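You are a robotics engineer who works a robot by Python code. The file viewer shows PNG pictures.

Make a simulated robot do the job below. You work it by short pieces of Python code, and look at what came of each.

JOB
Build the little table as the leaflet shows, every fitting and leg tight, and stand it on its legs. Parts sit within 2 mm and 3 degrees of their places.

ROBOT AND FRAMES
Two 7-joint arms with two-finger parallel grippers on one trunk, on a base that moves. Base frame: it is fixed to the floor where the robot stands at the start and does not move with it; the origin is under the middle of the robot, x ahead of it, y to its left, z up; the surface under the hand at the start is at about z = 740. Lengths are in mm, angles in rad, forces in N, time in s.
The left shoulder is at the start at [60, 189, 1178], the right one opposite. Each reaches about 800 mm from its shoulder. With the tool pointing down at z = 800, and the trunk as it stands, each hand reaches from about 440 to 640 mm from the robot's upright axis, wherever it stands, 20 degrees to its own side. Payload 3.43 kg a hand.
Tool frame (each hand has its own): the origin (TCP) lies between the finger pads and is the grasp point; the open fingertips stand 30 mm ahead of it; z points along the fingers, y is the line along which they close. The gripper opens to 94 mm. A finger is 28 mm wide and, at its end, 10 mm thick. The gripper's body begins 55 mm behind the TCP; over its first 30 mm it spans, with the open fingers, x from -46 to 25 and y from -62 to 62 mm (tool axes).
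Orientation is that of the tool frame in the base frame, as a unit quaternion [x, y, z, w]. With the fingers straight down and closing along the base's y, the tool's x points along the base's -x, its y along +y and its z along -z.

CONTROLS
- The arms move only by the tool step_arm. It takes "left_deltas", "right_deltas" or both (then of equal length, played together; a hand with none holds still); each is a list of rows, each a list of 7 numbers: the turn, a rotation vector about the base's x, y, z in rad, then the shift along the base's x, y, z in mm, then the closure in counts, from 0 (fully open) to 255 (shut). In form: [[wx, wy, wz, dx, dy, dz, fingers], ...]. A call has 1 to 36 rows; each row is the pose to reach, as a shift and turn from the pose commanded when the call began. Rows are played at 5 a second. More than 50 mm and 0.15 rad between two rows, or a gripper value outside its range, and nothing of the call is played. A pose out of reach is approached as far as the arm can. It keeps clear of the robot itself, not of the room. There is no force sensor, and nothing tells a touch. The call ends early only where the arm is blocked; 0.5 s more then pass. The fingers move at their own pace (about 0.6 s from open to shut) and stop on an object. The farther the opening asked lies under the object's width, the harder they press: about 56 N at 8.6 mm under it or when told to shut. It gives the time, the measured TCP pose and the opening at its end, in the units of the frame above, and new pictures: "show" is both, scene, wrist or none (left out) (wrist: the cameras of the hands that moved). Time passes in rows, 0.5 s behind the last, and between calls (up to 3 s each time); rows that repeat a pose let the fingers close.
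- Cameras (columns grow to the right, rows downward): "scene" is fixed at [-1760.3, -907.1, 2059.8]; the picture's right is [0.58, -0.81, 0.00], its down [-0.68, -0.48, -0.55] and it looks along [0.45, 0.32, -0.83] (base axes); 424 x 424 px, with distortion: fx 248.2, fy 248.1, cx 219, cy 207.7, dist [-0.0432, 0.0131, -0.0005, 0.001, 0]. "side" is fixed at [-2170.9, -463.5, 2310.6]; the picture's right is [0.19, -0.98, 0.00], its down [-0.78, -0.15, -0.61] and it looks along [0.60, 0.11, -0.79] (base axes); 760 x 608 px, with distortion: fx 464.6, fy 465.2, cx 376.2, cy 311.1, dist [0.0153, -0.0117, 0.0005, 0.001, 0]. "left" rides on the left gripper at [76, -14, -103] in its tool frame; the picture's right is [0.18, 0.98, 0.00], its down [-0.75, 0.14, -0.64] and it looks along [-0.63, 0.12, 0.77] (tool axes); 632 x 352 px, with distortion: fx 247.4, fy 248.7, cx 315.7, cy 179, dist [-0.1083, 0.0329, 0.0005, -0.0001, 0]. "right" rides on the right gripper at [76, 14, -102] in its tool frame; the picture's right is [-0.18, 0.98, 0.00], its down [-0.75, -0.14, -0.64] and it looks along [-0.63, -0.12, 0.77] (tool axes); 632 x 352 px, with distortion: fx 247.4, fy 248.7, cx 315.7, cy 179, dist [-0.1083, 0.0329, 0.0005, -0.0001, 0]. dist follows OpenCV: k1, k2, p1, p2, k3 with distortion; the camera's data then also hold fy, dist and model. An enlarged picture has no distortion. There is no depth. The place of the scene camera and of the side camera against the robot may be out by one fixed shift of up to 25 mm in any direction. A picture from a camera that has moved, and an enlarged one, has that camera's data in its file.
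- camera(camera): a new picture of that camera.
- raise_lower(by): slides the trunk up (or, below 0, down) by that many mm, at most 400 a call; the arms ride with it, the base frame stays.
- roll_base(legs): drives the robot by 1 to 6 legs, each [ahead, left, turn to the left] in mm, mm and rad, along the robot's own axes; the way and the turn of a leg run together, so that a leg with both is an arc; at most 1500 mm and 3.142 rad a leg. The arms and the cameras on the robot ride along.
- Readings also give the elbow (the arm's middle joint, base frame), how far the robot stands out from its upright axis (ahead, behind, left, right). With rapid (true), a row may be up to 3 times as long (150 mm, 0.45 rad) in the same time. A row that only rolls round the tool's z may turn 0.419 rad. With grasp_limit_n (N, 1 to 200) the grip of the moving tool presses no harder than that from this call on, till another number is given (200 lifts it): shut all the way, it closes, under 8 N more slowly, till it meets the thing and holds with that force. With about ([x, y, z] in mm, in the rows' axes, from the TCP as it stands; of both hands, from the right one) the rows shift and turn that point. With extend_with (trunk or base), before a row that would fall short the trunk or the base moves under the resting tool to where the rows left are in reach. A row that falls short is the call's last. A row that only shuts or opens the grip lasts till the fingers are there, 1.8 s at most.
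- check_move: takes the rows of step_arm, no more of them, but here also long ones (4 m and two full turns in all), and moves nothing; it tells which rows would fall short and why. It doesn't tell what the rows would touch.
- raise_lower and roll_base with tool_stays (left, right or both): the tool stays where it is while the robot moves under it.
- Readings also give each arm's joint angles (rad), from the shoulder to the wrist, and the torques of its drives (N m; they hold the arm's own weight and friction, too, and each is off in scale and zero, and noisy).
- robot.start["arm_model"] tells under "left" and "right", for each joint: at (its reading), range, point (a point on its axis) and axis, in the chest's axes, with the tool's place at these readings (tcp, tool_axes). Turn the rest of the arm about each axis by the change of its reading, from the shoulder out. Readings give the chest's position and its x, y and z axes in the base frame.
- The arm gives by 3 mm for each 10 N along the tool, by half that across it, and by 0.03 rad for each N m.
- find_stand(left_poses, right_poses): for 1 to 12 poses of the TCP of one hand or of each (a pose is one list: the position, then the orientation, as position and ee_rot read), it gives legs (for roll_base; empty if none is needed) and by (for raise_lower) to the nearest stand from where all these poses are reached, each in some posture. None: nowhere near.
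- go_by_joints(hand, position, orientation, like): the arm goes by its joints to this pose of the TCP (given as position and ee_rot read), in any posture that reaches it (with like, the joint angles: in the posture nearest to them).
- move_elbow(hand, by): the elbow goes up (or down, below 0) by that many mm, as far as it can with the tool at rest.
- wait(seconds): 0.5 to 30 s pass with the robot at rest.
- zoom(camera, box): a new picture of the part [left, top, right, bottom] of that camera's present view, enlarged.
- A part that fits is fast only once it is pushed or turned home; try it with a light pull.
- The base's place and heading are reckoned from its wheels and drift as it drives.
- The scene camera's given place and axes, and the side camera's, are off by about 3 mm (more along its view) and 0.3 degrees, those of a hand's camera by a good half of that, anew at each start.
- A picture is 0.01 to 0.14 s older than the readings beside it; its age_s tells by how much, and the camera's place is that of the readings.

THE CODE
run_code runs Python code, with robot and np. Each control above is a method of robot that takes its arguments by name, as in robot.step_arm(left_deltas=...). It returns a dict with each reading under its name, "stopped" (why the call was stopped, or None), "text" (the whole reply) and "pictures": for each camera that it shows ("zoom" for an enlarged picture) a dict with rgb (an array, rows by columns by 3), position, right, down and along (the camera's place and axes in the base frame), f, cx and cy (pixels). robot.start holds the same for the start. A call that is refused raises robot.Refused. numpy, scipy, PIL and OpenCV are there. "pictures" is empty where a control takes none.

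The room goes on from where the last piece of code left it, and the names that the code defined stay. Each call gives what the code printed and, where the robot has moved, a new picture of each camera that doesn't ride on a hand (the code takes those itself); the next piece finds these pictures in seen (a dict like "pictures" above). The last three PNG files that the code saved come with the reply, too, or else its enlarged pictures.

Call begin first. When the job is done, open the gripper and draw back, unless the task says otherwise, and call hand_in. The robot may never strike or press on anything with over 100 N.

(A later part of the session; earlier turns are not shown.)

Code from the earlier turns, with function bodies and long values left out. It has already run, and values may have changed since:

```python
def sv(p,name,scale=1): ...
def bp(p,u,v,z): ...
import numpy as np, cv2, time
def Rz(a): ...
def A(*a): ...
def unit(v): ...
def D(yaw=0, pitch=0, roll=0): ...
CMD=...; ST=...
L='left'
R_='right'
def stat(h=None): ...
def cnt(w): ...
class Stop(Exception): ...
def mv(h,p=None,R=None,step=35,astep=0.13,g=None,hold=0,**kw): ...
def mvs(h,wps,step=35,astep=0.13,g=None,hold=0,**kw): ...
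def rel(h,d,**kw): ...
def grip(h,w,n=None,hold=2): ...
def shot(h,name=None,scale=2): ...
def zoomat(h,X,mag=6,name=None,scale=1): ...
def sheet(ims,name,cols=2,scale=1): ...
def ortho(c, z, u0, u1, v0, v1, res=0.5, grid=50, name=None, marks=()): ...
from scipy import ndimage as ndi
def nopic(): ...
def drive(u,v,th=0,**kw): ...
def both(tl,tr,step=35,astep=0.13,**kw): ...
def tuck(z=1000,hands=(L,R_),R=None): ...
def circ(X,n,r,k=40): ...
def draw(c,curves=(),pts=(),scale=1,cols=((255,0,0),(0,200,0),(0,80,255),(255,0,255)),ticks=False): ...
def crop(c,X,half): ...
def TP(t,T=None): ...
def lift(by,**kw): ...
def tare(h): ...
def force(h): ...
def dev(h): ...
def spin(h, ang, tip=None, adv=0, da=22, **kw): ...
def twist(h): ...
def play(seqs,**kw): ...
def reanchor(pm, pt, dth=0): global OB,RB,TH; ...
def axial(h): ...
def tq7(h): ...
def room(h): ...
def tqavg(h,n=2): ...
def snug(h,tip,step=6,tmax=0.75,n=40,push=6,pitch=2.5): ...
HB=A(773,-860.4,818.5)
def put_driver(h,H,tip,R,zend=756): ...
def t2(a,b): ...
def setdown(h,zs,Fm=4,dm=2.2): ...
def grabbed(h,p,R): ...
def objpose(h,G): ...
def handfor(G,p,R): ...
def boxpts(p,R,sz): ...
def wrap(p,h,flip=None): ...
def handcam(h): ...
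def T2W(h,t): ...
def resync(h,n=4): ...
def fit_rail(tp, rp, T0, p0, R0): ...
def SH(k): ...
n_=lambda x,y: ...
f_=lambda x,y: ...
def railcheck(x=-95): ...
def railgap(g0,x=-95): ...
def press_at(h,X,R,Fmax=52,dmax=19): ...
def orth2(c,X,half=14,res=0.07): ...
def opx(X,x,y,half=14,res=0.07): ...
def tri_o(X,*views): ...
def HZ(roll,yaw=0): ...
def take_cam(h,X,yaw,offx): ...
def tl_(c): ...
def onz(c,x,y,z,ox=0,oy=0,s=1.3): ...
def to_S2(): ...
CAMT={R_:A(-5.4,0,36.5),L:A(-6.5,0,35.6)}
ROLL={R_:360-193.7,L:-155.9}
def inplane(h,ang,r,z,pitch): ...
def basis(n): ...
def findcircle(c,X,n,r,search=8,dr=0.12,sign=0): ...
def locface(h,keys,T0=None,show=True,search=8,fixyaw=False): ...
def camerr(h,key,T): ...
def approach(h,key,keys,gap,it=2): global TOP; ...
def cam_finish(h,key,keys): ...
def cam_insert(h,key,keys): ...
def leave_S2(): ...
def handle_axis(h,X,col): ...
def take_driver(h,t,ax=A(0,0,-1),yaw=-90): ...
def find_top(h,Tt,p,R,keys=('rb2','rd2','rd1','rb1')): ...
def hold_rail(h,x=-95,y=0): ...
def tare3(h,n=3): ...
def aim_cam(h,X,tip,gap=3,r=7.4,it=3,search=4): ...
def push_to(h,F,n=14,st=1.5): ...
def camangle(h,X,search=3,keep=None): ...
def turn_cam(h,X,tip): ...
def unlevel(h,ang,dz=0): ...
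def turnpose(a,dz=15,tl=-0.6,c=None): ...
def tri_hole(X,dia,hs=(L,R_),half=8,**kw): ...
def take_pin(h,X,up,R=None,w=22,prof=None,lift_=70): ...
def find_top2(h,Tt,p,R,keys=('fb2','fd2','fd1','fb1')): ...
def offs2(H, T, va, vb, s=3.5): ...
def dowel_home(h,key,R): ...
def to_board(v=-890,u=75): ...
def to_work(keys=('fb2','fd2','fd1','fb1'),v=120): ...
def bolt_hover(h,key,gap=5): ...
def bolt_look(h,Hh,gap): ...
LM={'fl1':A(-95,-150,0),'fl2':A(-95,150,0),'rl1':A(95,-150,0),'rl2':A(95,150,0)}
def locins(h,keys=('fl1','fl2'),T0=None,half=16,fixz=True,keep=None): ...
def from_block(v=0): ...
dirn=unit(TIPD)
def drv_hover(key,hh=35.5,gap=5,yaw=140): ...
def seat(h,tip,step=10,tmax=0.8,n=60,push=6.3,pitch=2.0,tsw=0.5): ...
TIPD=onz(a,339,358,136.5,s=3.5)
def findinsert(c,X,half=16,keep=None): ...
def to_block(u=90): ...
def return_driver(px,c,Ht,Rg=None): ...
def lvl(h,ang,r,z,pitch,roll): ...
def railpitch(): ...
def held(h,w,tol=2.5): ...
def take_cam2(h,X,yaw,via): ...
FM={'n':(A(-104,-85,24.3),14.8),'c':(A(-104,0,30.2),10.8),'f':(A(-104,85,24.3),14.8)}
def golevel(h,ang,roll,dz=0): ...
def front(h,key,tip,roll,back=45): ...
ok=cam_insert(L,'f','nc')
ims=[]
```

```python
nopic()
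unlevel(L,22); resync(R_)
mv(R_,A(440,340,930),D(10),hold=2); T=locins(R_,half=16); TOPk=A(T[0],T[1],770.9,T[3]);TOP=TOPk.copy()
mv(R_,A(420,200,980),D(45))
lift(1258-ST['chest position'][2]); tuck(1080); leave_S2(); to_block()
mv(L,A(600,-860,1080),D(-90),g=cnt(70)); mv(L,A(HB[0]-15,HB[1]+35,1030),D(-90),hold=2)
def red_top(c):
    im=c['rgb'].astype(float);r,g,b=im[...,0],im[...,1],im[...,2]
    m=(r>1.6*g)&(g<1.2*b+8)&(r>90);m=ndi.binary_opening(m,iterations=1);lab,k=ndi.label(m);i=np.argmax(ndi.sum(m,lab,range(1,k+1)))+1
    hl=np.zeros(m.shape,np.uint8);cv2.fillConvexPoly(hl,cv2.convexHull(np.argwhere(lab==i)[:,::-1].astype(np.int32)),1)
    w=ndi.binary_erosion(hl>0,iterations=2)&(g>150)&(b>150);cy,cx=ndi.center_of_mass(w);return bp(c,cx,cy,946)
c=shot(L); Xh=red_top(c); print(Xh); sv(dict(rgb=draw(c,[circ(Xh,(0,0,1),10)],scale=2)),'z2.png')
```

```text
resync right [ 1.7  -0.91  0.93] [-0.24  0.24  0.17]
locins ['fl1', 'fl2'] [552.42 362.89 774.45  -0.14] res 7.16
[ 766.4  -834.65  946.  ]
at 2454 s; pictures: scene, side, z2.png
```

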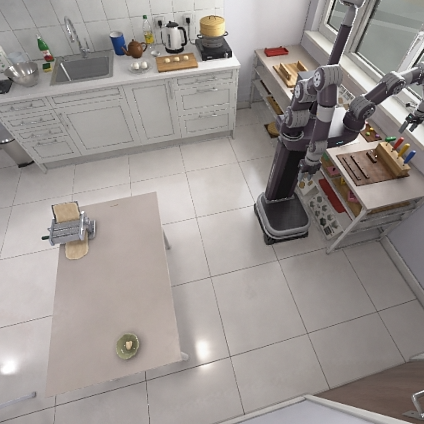

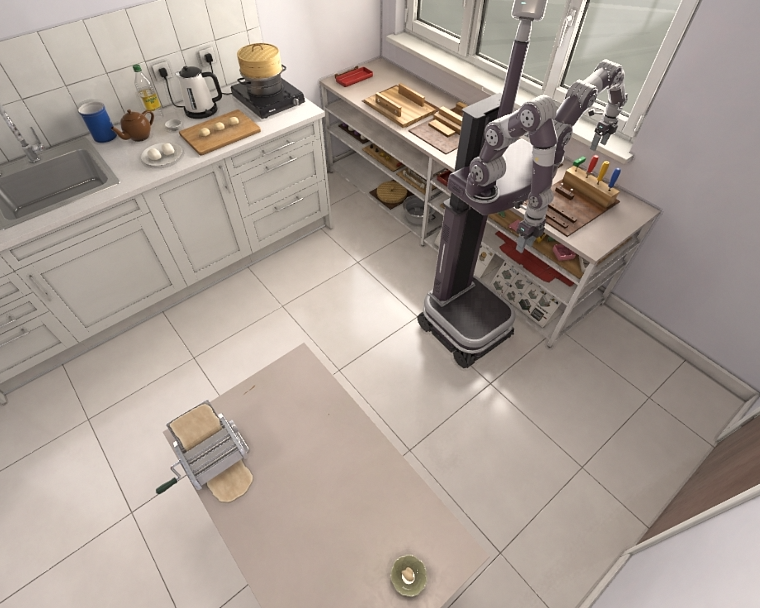

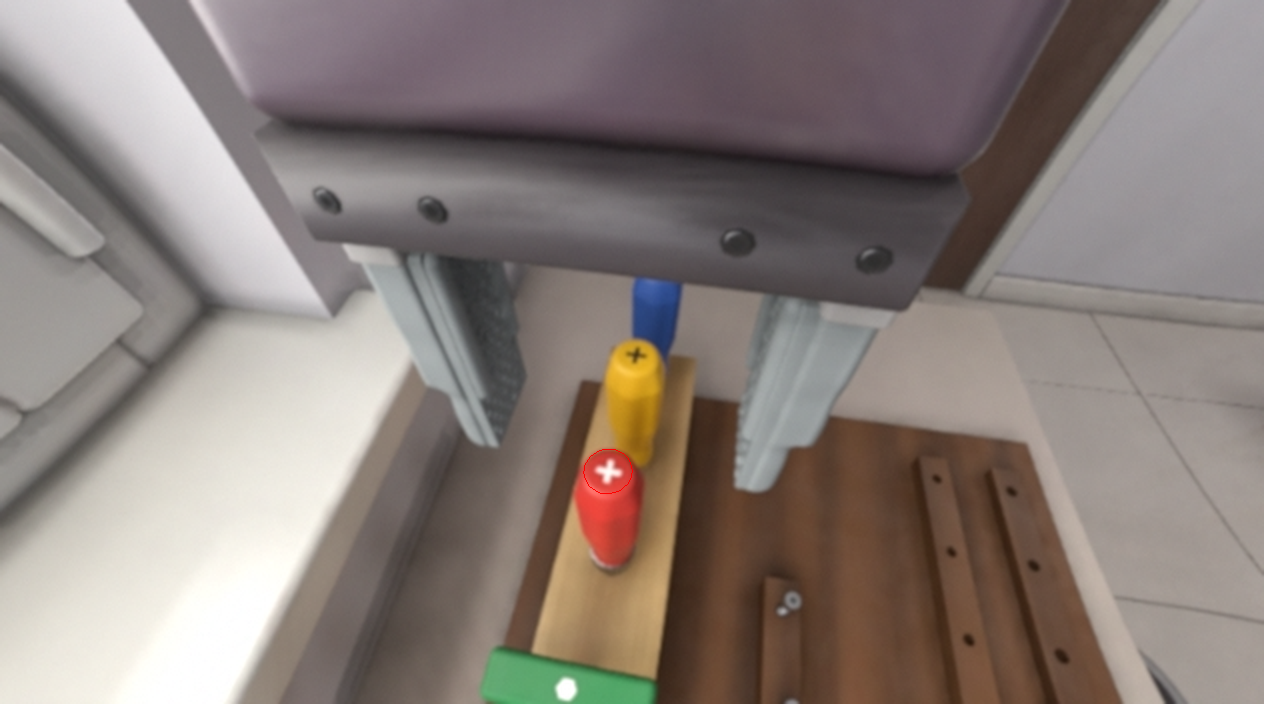

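```python
nopic()
reanchor(Xh,HB); resync(L)
t,axd=handle_axis(L,A(HB[0],HB[1],946),'red')
if np.linalg.norm(t-A(HB[0],HB[1],946))>5: raise Stop('handle?')
take_driver(L,t); held(L,26.4)
mv(L,A(600,-860,1080),D(-90));tuck(1080);drive(0,-800,-np.pi/2);drive(0,-800,0);drive(50,40,0)
mv(L,A(480,340,1020),D(0),hold=2); c=shot(L)
def coarse_top(c,Tt,keys=('fl1','fl2'),r=48):
    u0,u1,v0,v1=Tt[0]-200,Tt[0]+200,Tt[1]-230,Tt[1]+230
    im=ortho(c,770.9,u0,u1,v0,v1,0.5,grid=0).astype(float)[...,:2].mean(2)+5
    a=cv2.GaussianBlur(im,(0,0),2.5);k=np.zeros((41,41),np.uint8);cv2.circle(k,(20,20),17,1,3)
    ring=cv2.erode(a.astype(np.float32),k);dk=np.clip((ring-a)/(ring+20),0,1);best=None
    for du in np.arange(-r,r+1,1.):
        for dv in np.arange(-r,r+1,1.):
            for dy in (-1.2,-0.6,0,0.6,1.2):
                T=A(Tt)+A(du,dv,0,dy);sc=1
                for kk in keys:
                    X=T[:3]+A(LM[kk][0]*np.cos(np.radians(T[3]))-LM[kk][1]*np.sin(np.radians(T[3])),LM[kk][0]*np.sin(np.radians(T[3]))+LM[kk][1]*np.cos(np.radians(T[3])),0);sc*=dk[int((u1-X[0])/.5),int((v1-X[1])/.5)]+.01
                if best is None or sc>best[0]: best=(sc,T)
    print('coarse',best);return best[1]
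T0_=coarse_top(c,TOPk); T=locins(L,T0=T0_)
sv(dict(rgb=draw(c,[boxpts(TP((0,0,-12.5),T),Rz(T[3]),(270,375,25))],scale=2)),'z1.png')
z=zoomat(L,T2W(L,TIPD),6);tt=crop(tl_(z),TIPD,(158,88))
sv(dict(rgb=draw(tt,[circ(TIPD-dirn*5,dirn,3.0),circ(TIPD,dirn,0.8)],[TIPD],scale=3,cols=((255,0,0),(0,255,0)))),'z2.png')
```

```text
reanchor [  6.6  -25.75] 0 base [  94.62 -826.     -1.57]
resync left [-0.01 -1.11 -2.17] [0.04 0.11 0.11]
top [ 772.29 -863.48  945.1 ] [0.14, 0.14] lean [0.47 2.81]
depth 57 (7.820795280734524, 2.3043040263753474)
26.6
coarse (np.float64(0.2648280740302436), array([551.42, 342.89, 770.9 ,   0.46]))
locins ['fl1', 'fl2'] [551.28 343.84 770.9    0.59] res 0.82
at 2496 s; pictures: scene, side, z1.png, z2.png
```

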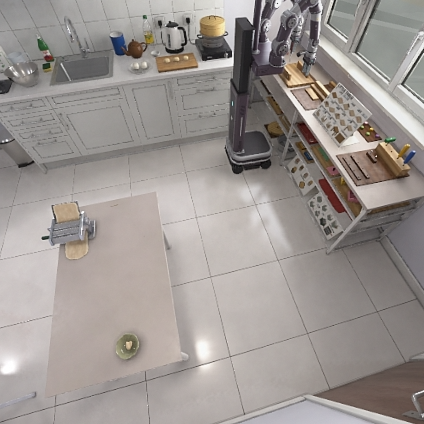

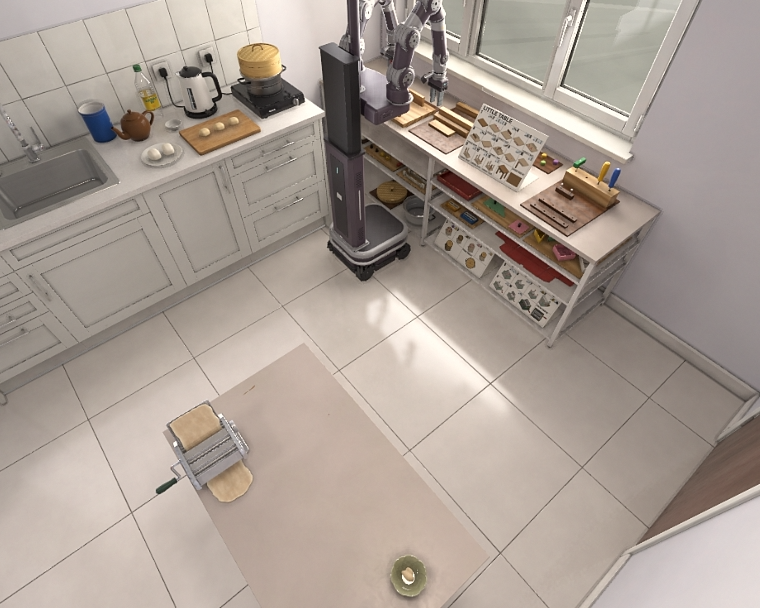

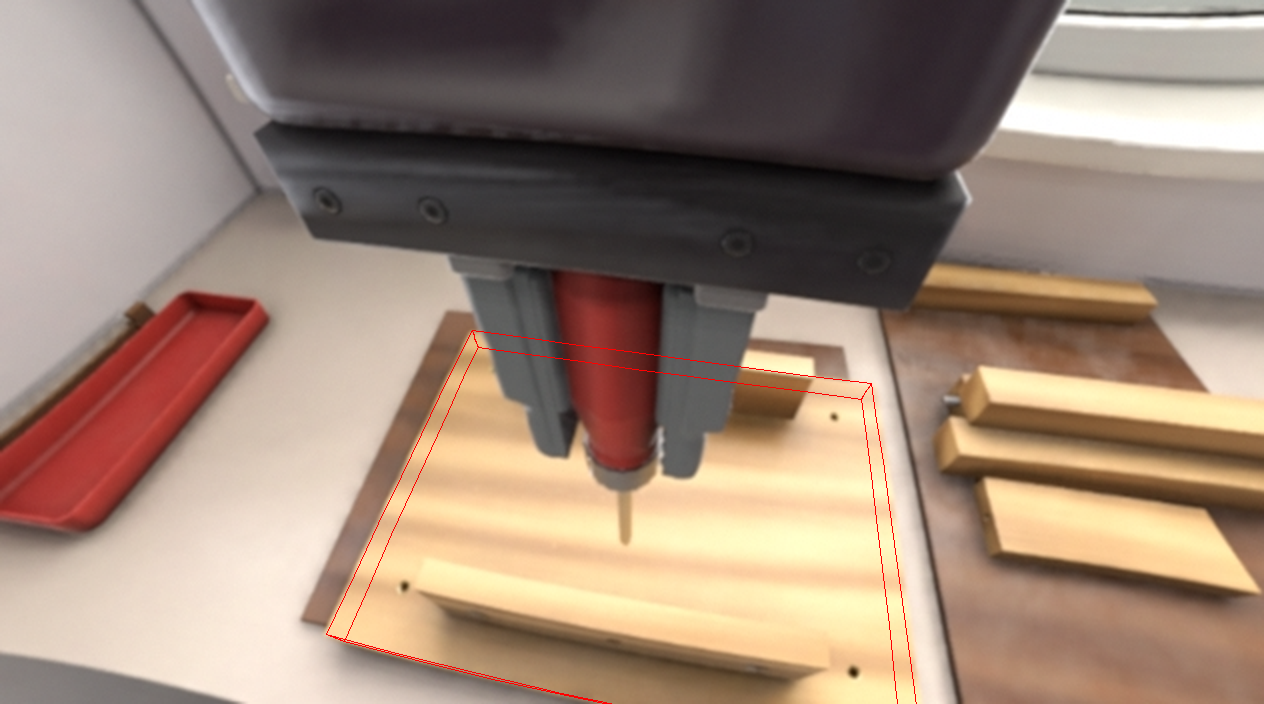

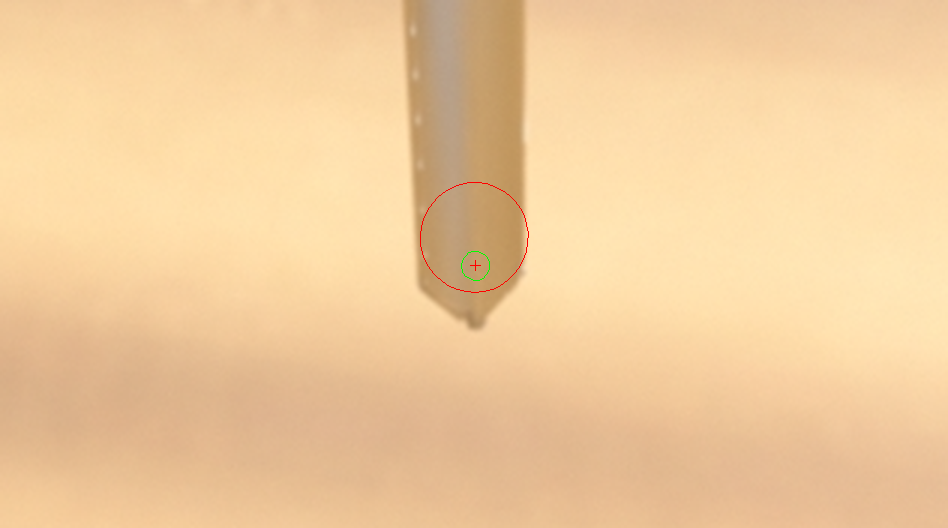

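```python
nopic()
TIPD=onz(tt,473,311,136.5,s=3);dirn=unit(TIPD);print(TIPD)
reanchor(T,TOPk,T[3]-TOPk[3]); TOP=TOPk.copy()
tuck(1080); to_S2(); both([(CMD[L][0]+A(0,0,20),None)],[(CMD[R_][0]+A(0,0,20),None)]); lift(1135-ST['chest position'][2]); resync(L); resync(R_)
mv(R_,A(440,340,930),D(10),g=cnt(44),hold=2); T=locins(R_,T0=TOPk,half=22); reanchor(T,TOPk,T[3]-TOPk[3]); TOP=TOPk.copy()
mv(R_,A(440,200,1000),D(45))
golevel(L,22,-150,dz=20)
FM['f']=(A(-104.8,85,24.3),14.7)
front(L,'f',TIPD,-150,back=30)
hold_rail(R_,-95,62)
TOP=locface(L,'ncf'); stat()
```

```text
[  2.12  -0.08 136.5 ]
reanchor [ 1.14 19.05] 0.73 base [42.62 59.47 -0.02]
resync left [-3.13 -0.98  1.73] [-0.04 -0.04 -0.  ]
resync right [-0.85  1.02  1.13] [ 0.02 -0.02 -0.  ]
locins ['fl1', 'fl2'] [554.25 356.42 770.9   -0.75] res 0.83
reanchor [-1.83  6.47] -0.61 base [10.12 37.17  0.8 ]
hold 17.1 [ 0.77 -0.26 -0.5 ] [-0.83 -2.68 -0.44]
n [-0.   -0.44  3.44] 14.81 0.88
c [-0.   -0.63  3.3 ] 10.81 0.6
f [-0.   -0.94  3.  ] 14.75 0.96
locface [552.86 362.44 774.03   0.08] [ 0.1 -0.7 -0.8 -0.1  0.7  0.8  0.7]
left p [281.76 448.91 791.3 ] err [ 0.43 -0.63 -2.02] rerr [-0.09  0.08  0.14] w 26.6 q [ 0.19  1.23  1.03  0.89 -0.98 -1.57  2.62]
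right p [458.34 424.86 840.4 ] err [ 0.77 -0.26 -0.5 ] rerr [0.04 0.11 0.02] w 17.1 q [-0.26  1.26  0.06  0.92  0.    0.89 -0.51]
base [10.19 37.24  0.8 ] chest z 1134.7 t 2534.1
at 2534 s; pictures: scene, side, z1.png
```

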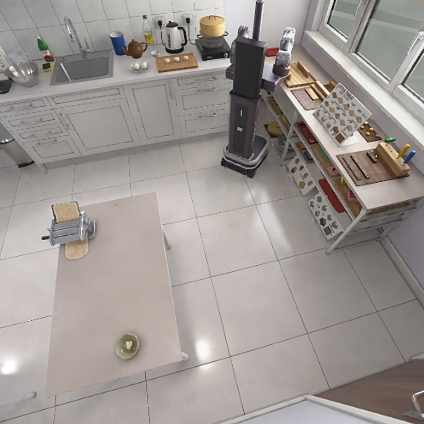

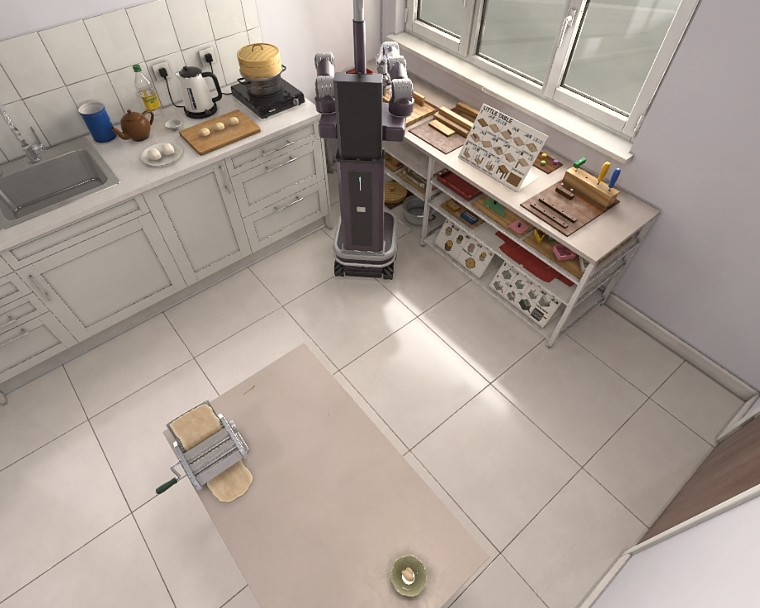

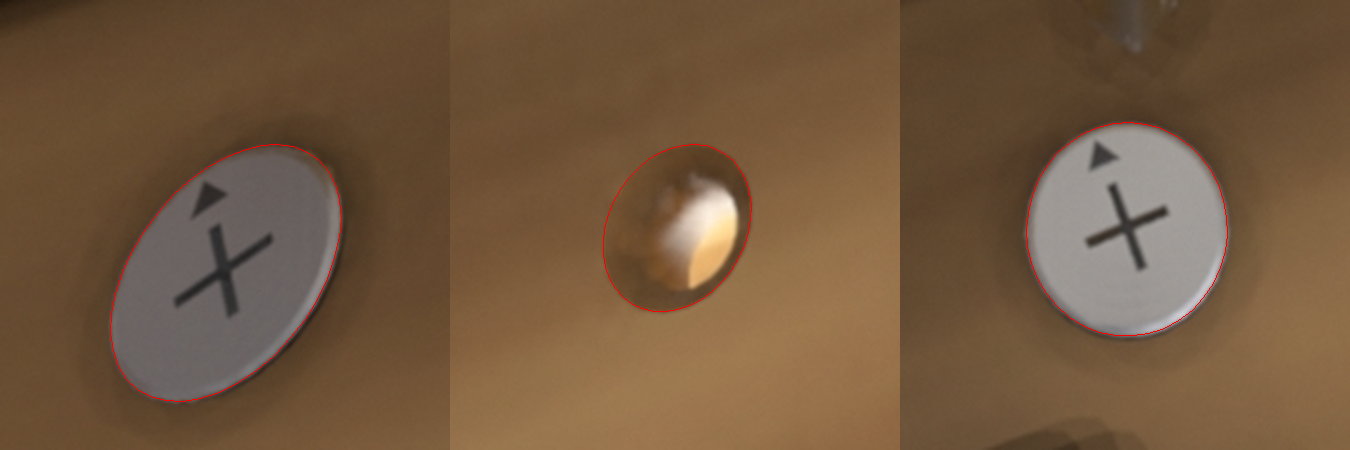

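```python
nopic()
ax=Rz(TOP[3])[:,0]
def turn_cam(h,X,tip):
    tare3(h);push_to(h,16);tot=0;out=[];ims=[]
    camangle(h,X,keep=ims)
    while tot<300:
        st=10 if tot<130 else 6
        if room(h)[0]<st+4: spin(h,-90,tip,dev=25)
        spin(h,st,tip,dev=25);tot+=st;t=tq7(h);a=axial(h);out.append('%d:%.2f/%.0fN'%(tot,t,a[0]))
        if a[0]<14 and a[1]<9: rel(h,CMD[h][1][:,2]*1.5,dev=25)
        if t>0.24 and tot>130: break
        if t>0.5: print('early torque');break
    print(' '.join(out));print(camangle(h,X,keep=ims))
    if tot>130:
        push_to(h,21)
        for i in range(10):
            if room(h)[0]<6: spin(h,-90,tip,dev=25)
            spin(h,2,tip,dev=25);t=tqavg(h,2);an=camangle(h,X,keep=ims);print(round(t,2),round(twist(h),1),np.round(axial(h),1),an)
            if t>1.08 or (an[1]>0.3 and ((t>0.88 and an[0]>-3) or 40>an[0]>0)): break
    sheet(ims[:1]+ims[1:][-7:],'z1.png',4)
Xn=TP(FM['f'][0]); mv(L,Xn-ax*10-CMD[L][1]@TIPD,step=8,hold=2)
Xn=aim_cam(L,Xn,TIPD,gap=3.5); turn_cam(L,Xn,TIPD)
```

```text
aim [-0.55  2.64  9.99] 14.84 0.84
aim [0.13 0.25 3.51] 14.89 0.86
push [16.7  7.2]
10:0.07/15N 20:0.05/15N 30:0.02/16N 40:0.03/16N 50:0.06/19N 60:0.03/18N 70:0.02/19N 80:0.00/18N 90:0.01/14N 100:0.02/17N 110:0.03/16N 120:0.06/18N 130:0.04/17N 136:0.01/16N 142:0.03/16N 148:0.04/13N 154:0.12/19N 160:0.34/15N
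(np.float64(53.5), 0.08)
push [22.4  9.5]
0.52 1.3 [22.3 10.9] (np.float64(58.0), 0.04)
0.69 1.3 [23.4 10.9] (np.float64(58.5), 0.07)
0.73 1.5 [23.   9.1] (np.float64(60.0), 0.05)
0.9 1.8 [21.8  9. ] (np.float64(60.5), 0.08)
1.04 1.9 [22.   9.2] (np.float64(63.0), 0.08)
1.21 2.4 [22.4  9.2] (np.float64(64.0), 0.07)
at 2566 s; pictures: scene, side, z1.png
```

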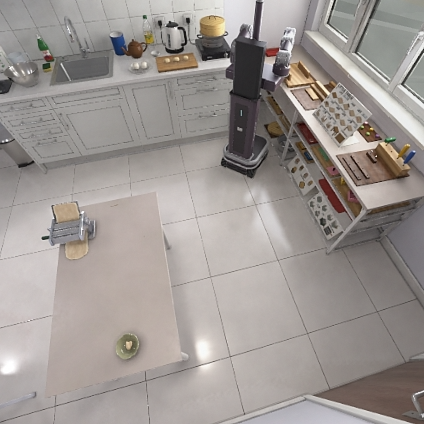

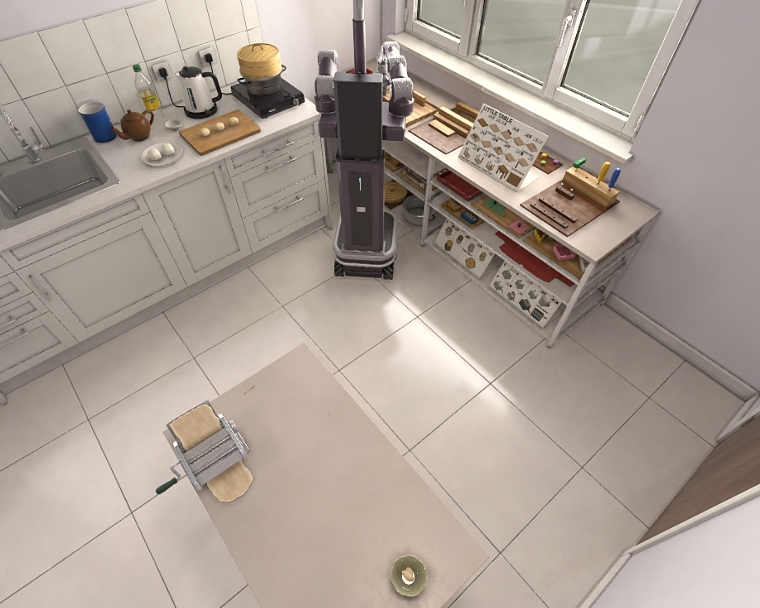

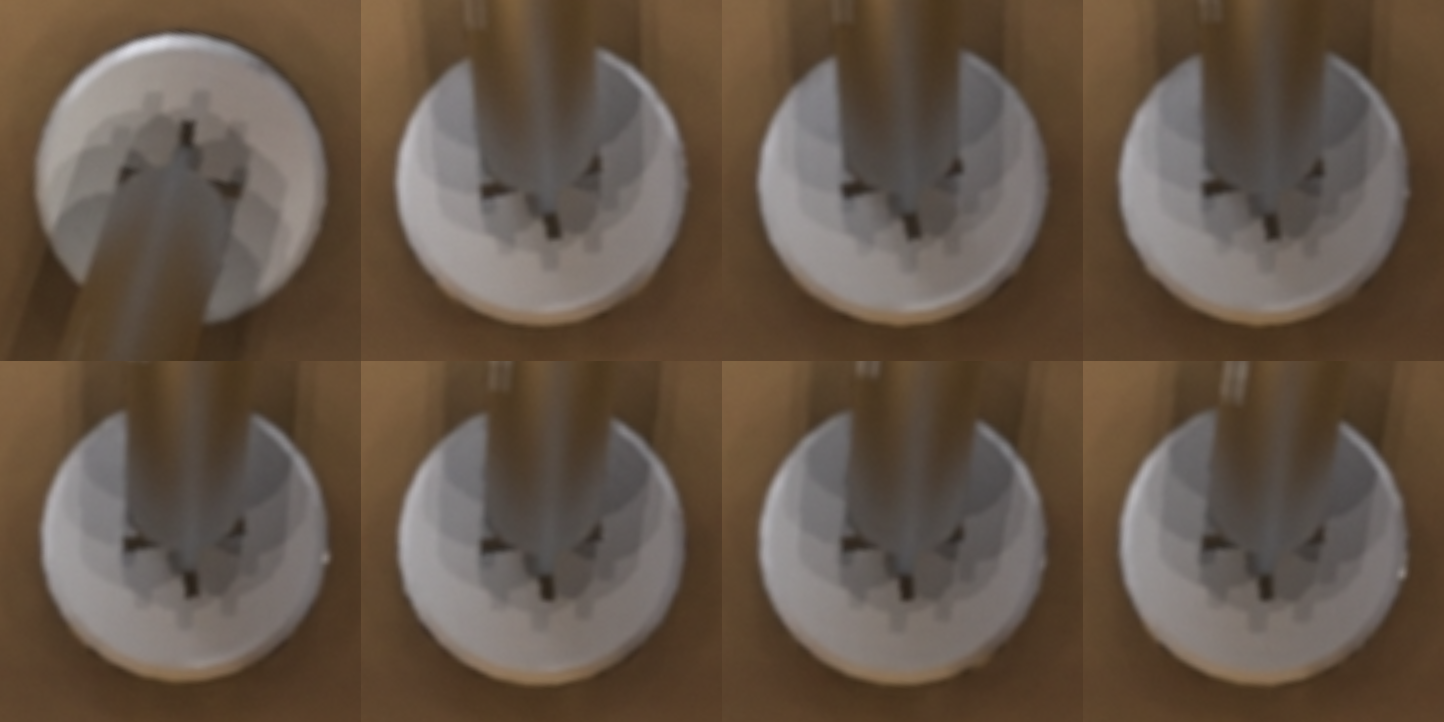

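```python
nopic()
spin(L,-6,TIPD,dev=25); rel(L,-ax*35,step=6,hold=2,dev=25); ims=[]; print(dev(L),camangle(L,Xn,keep=ims,search=5))
rel(L,-ax*10,step=10,hold=1)
def rehold(y):
    grip(R_,44,hold=3); rel(R_,(0,0,30),hold=1)
    Rg=D(90+TOP[3]); X=TP((-95,y,0));X[2]=770.9
    mv(R_,X+A(0,0,100),Rg,hold=1); mv(R_,X+A(0,0,70),Rg,step=15,hold=2); tare(R_); print(grip(R_,0,hold=5),dev(R_),force(R_))
rehold(-62)
Rn=HZ(-150,TOP[3]); Xn=TP(FM['n'][0])
spin(L,-160,TIPD)
mv(L,Xn-ax*30-Rn@TIPD,Rn,hold=1); mv(L,Xn-ax*12-Rn@TIPD,Rn,step=8,hold=2); print(room(L),dev(L))
print(camangle(L,Xn,search=5,keep=ims))
z=zoomat(L,T2W(L,TIPD),6);tt=crop(tl_(z),TIPD,(158,88))
sv(dict(rgb=draw(tt,[circ(TIPD-dirn*5,dirn,3.0),circ(TIPD,dirn,0.8)],[TIPD],scale=3,cols=((255,0,0),(0,255,0)))),'z2.png');sheet(ims,'z1.png',2)
```

```text
[ 2.42 -0.32 -0.6 ] (np.float64(-4.5), 0.48)
17.2 [2.37 1.58 0.1 ] [-0.75 -0.86 -0.39]
(np.float64(307.6783359852521), np.float64(18.90760723931717)) [ 1.65 -1.57  0.24]
(np.float64(161.5), 0.33)
at 2583 s; pictures: scene, side, z2.png, z1.png
```

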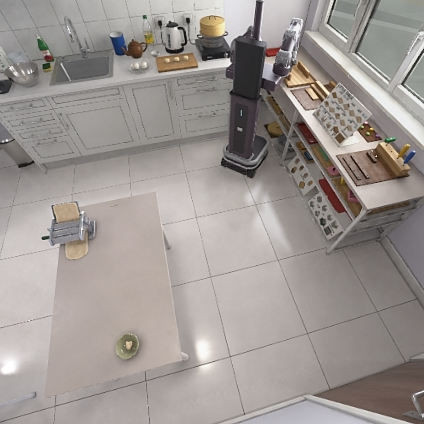

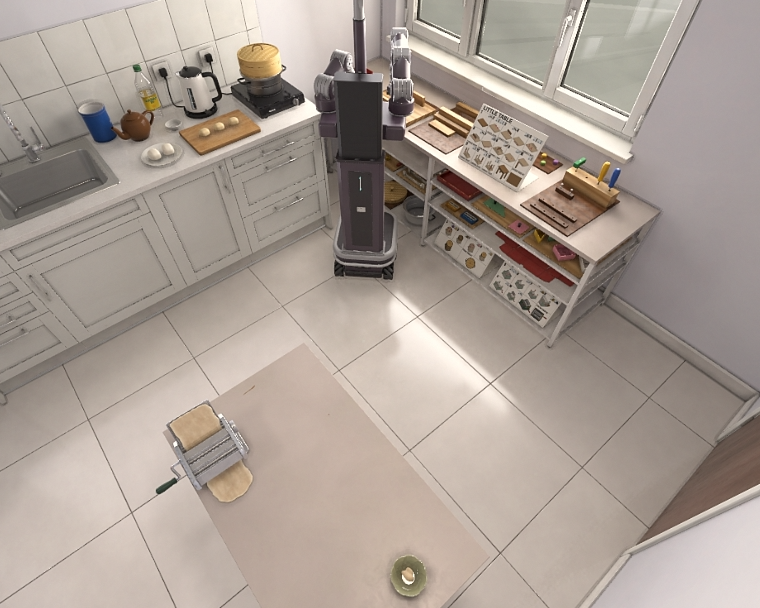

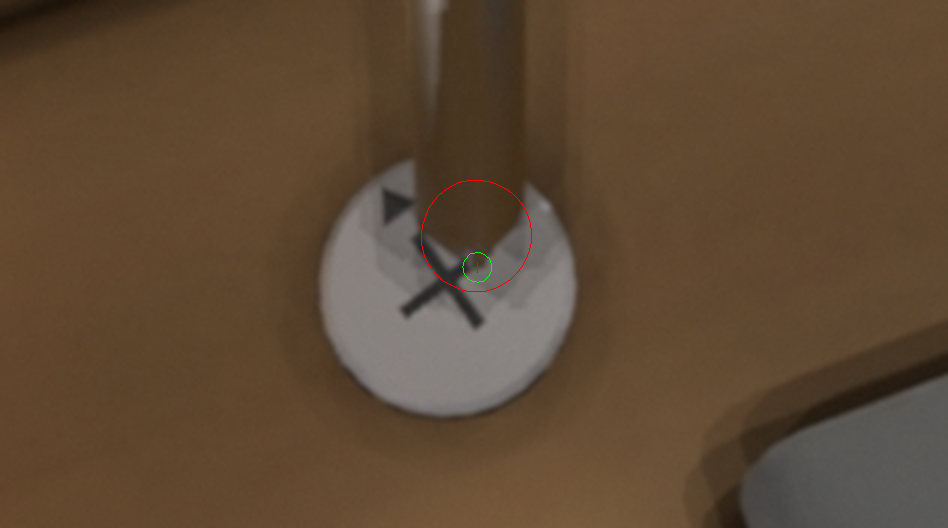

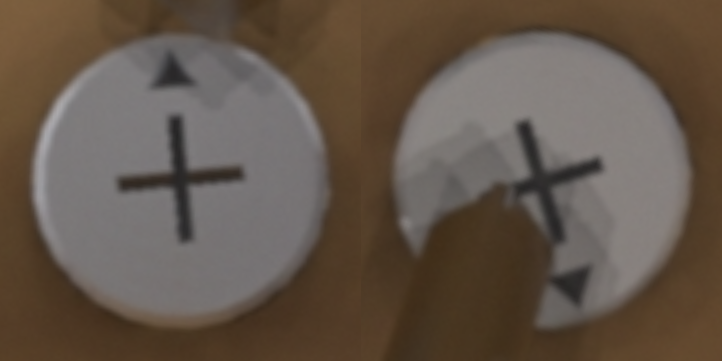

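```python
nopic()
TIPD=onz(tt,471,254,136.5,s=3);dirn=unit(TIPD);print(TIPD)
Xn=aim_cam(L,Xn,TIPD,gap=3.5,search=5); turn_cam(L,Xn,TIPD)
```

```text
[  1.48   0.4  136.5 ]
aim [-1.98  1.95 12.  ] 14.84 0.76
aim [ 0.61 -0.9   3.49] 14.82 0.8
aim [-0.2   0.19  3.51] 14.84 0.8
push [17.7  5.1]
10:0.01/17N 20:0.04/16N 30:0.00/16N 40:0.00/20N 50:0.06/13N 60:0.02/14N 70:0.04/18N 80:0.05/19N 90:0.04/19N 100:0.00/18N 110:0.04/18N 120:0.08/20N 130:0.04/17N 136:0.02/17N 142:0.04/17N 148:0.02/16N 154:0.05/16N 160:0.03/17N 166:0.04/19N 172:0.04/19N 178:0.08/16N 184:0.01/16N 190:0.05/19N 196:0.09/19N 202:0.01/19N 208:0.06/18N 214:0.05/19N 220:0.05/18N 226:0.07/19N 232:0.05/20N 238:0.00/19N 244:0.08/20N 250:0.15/20N 256:0.54/19N
(np.float64(-6.5), 0.44)
push [26.4  7.3]
0.87 1.4 [24.4  6.7] (np.float64(-4.5), 0.42)
0.96 1.8 [22.3  6.3] (np.float64(-3.0), 0.43)
0.91 1.5 [22.   5.9] (np.float64(-1.0), 0.42)
at 2618 s; pictures: scene, side, z1.png
```

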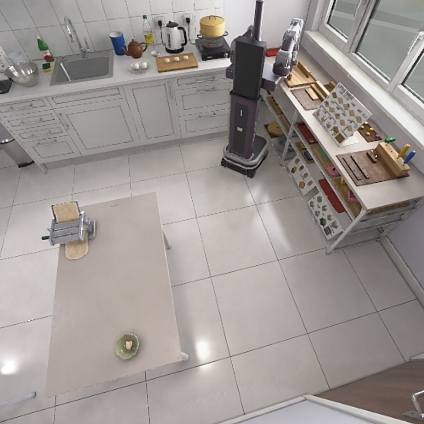

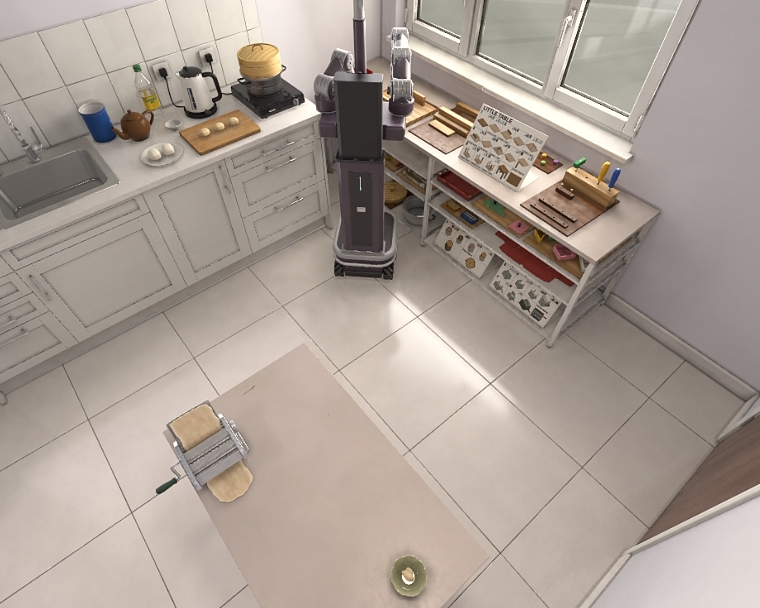

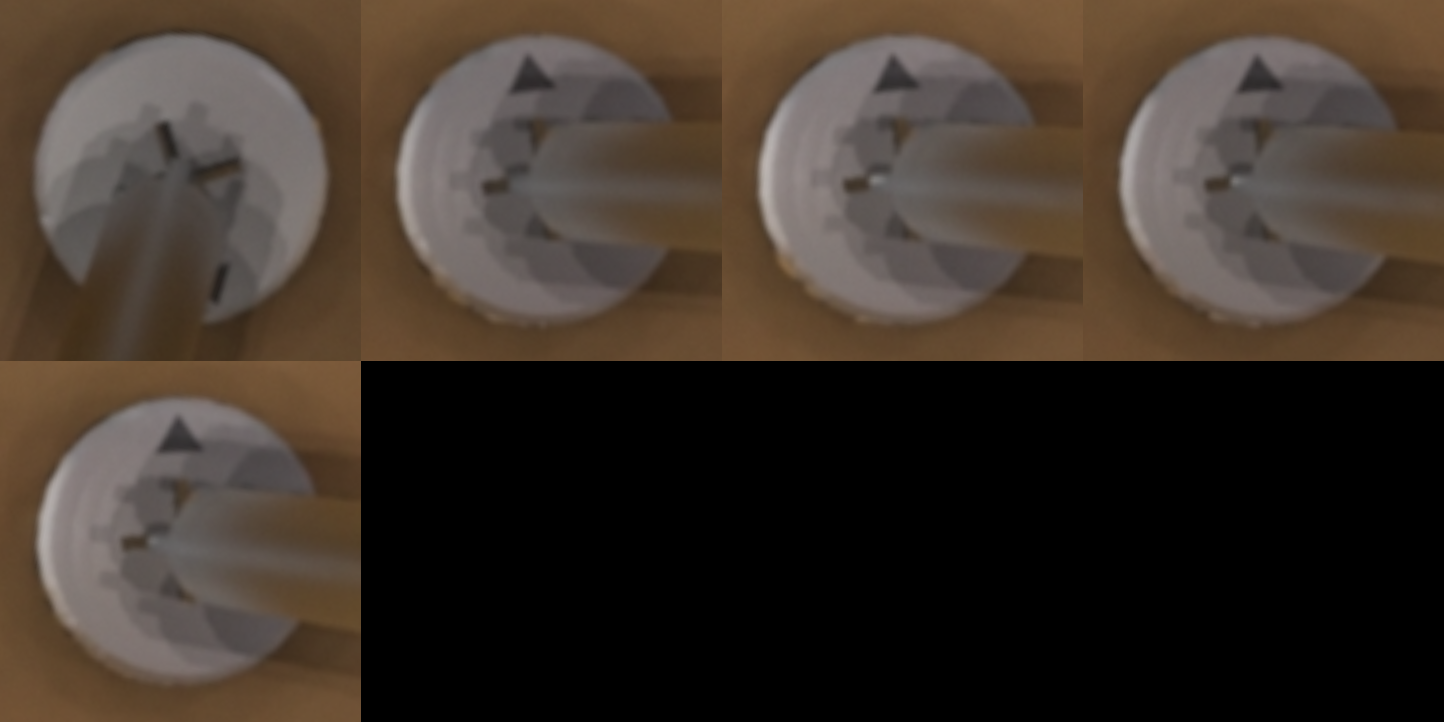

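```python
nopic()
import inspect
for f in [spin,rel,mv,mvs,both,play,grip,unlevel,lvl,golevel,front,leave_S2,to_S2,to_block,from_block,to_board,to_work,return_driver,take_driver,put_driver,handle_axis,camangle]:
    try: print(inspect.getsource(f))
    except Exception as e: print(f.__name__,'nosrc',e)
```

```text
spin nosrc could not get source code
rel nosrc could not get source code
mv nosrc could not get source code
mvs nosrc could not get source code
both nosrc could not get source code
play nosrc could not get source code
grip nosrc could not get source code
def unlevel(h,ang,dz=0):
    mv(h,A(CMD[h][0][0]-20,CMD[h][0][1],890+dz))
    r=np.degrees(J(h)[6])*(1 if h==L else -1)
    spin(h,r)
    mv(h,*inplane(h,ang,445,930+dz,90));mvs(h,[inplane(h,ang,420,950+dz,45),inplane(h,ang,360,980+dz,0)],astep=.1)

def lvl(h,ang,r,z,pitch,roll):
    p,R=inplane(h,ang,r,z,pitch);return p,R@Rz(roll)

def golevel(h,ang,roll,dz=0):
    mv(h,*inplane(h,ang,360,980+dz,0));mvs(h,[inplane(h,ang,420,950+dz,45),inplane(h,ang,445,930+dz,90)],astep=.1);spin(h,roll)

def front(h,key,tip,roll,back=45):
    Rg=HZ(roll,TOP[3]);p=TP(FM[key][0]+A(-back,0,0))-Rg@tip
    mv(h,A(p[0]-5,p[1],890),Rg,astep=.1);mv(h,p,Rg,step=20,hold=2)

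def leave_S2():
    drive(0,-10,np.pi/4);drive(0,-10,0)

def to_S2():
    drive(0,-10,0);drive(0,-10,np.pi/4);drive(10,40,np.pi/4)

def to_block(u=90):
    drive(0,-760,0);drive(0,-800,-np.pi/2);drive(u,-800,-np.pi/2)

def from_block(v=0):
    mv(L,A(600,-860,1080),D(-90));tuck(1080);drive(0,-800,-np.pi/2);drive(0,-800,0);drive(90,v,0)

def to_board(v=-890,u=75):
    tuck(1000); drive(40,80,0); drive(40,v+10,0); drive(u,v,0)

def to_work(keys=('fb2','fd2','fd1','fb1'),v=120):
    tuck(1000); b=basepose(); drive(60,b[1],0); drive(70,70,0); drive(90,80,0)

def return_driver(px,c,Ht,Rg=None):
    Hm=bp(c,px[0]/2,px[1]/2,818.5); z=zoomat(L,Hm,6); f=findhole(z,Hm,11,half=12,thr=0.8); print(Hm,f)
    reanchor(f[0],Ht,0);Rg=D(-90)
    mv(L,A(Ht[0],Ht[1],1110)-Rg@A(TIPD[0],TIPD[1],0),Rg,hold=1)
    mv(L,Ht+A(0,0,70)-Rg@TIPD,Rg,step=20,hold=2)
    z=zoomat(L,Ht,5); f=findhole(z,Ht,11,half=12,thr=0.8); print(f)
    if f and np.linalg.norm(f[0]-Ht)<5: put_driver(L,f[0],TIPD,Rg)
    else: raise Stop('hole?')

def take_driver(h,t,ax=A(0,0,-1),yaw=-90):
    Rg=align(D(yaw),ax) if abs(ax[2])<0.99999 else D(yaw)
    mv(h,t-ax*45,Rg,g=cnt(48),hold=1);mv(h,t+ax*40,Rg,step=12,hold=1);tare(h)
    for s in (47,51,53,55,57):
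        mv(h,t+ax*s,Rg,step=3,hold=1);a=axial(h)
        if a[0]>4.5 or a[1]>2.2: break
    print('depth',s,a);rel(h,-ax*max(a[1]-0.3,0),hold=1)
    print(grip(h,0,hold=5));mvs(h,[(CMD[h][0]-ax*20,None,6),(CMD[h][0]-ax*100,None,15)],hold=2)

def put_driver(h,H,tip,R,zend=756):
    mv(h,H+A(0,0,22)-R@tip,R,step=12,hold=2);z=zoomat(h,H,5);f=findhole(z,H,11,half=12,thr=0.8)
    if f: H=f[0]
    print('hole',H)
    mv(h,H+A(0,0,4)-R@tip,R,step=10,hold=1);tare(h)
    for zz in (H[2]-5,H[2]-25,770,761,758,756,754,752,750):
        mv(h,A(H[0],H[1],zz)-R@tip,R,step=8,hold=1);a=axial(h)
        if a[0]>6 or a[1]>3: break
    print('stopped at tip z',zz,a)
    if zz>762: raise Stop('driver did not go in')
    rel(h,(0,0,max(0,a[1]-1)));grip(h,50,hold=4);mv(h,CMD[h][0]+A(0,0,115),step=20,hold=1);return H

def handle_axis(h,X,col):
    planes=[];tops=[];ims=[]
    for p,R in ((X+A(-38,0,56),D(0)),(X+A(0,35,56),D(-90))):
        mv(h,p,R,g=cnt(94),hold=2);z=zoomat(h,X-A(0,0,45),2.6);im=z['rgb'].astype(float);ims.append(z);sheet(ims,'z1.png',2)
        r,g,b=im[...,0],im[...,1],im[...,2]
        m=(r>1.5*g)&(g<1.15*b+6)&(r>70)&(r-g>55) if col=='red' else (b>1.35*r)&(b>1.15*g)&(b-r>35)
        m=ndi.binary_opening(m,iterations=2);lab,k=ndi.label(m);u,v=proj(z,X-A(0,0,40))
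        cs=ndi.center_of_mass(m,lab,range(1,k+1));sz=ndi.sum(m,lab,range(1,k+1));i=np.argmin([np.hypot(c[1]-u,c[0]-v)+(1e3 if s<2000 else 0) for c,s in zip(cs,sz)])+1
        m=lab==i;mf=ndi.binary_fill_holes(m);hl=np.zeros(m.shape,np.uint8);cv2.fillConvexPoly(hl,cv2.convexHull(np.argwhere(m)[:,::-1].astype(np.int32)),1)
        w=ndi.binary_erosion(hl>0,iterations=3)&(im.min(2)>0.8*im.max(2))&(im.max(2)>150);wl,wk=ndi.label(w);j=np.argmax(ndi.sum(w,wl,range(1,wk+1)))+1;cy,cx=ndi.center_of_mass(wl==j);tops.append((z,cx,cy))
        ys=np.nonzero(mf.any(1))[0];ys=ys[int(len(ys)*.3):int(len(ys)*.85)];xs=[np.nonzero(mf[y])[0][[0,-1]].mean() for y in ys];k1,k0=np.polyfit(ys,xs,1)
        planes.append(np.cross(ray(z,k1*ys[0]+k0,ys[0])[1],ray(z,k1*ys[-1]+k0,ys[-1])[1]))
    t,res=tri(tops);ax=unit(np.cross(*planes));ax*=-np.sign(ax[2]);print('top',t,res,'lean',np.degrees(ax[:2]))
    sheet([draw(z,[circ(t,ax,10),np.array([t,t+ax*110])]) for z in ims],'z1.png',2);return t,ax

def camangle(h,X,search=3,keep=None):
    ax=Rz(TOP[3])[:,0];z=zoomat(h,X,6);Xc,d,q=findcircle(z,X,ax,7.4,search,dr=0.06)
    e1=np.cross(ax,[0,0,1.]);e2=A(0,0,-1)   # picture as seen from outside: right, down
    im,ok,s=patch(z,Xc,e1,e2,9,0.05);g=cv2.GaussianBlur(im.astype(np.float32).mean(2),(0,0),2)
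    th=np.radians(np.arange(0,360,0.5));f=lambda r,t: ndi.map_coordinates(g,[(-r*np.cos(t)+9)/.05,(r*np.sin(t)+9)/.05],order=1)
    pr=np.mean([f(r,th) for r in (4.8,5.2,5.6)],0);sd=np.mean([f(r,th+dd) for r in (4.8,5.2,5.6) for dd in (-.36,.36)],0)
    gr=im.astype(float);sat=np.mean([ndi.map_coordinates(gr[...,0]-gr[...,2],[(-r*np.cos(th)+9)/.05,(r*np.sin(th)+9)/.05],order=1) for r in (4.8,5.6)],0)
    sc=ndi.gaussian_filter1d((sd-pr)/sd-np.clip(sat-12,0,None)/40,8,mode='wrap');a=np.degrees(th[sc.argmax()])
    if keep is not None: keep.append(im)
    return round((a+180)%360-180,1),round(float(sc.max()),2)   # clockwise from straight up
at 2618 s; pictures: none, as the robot has not moved
```

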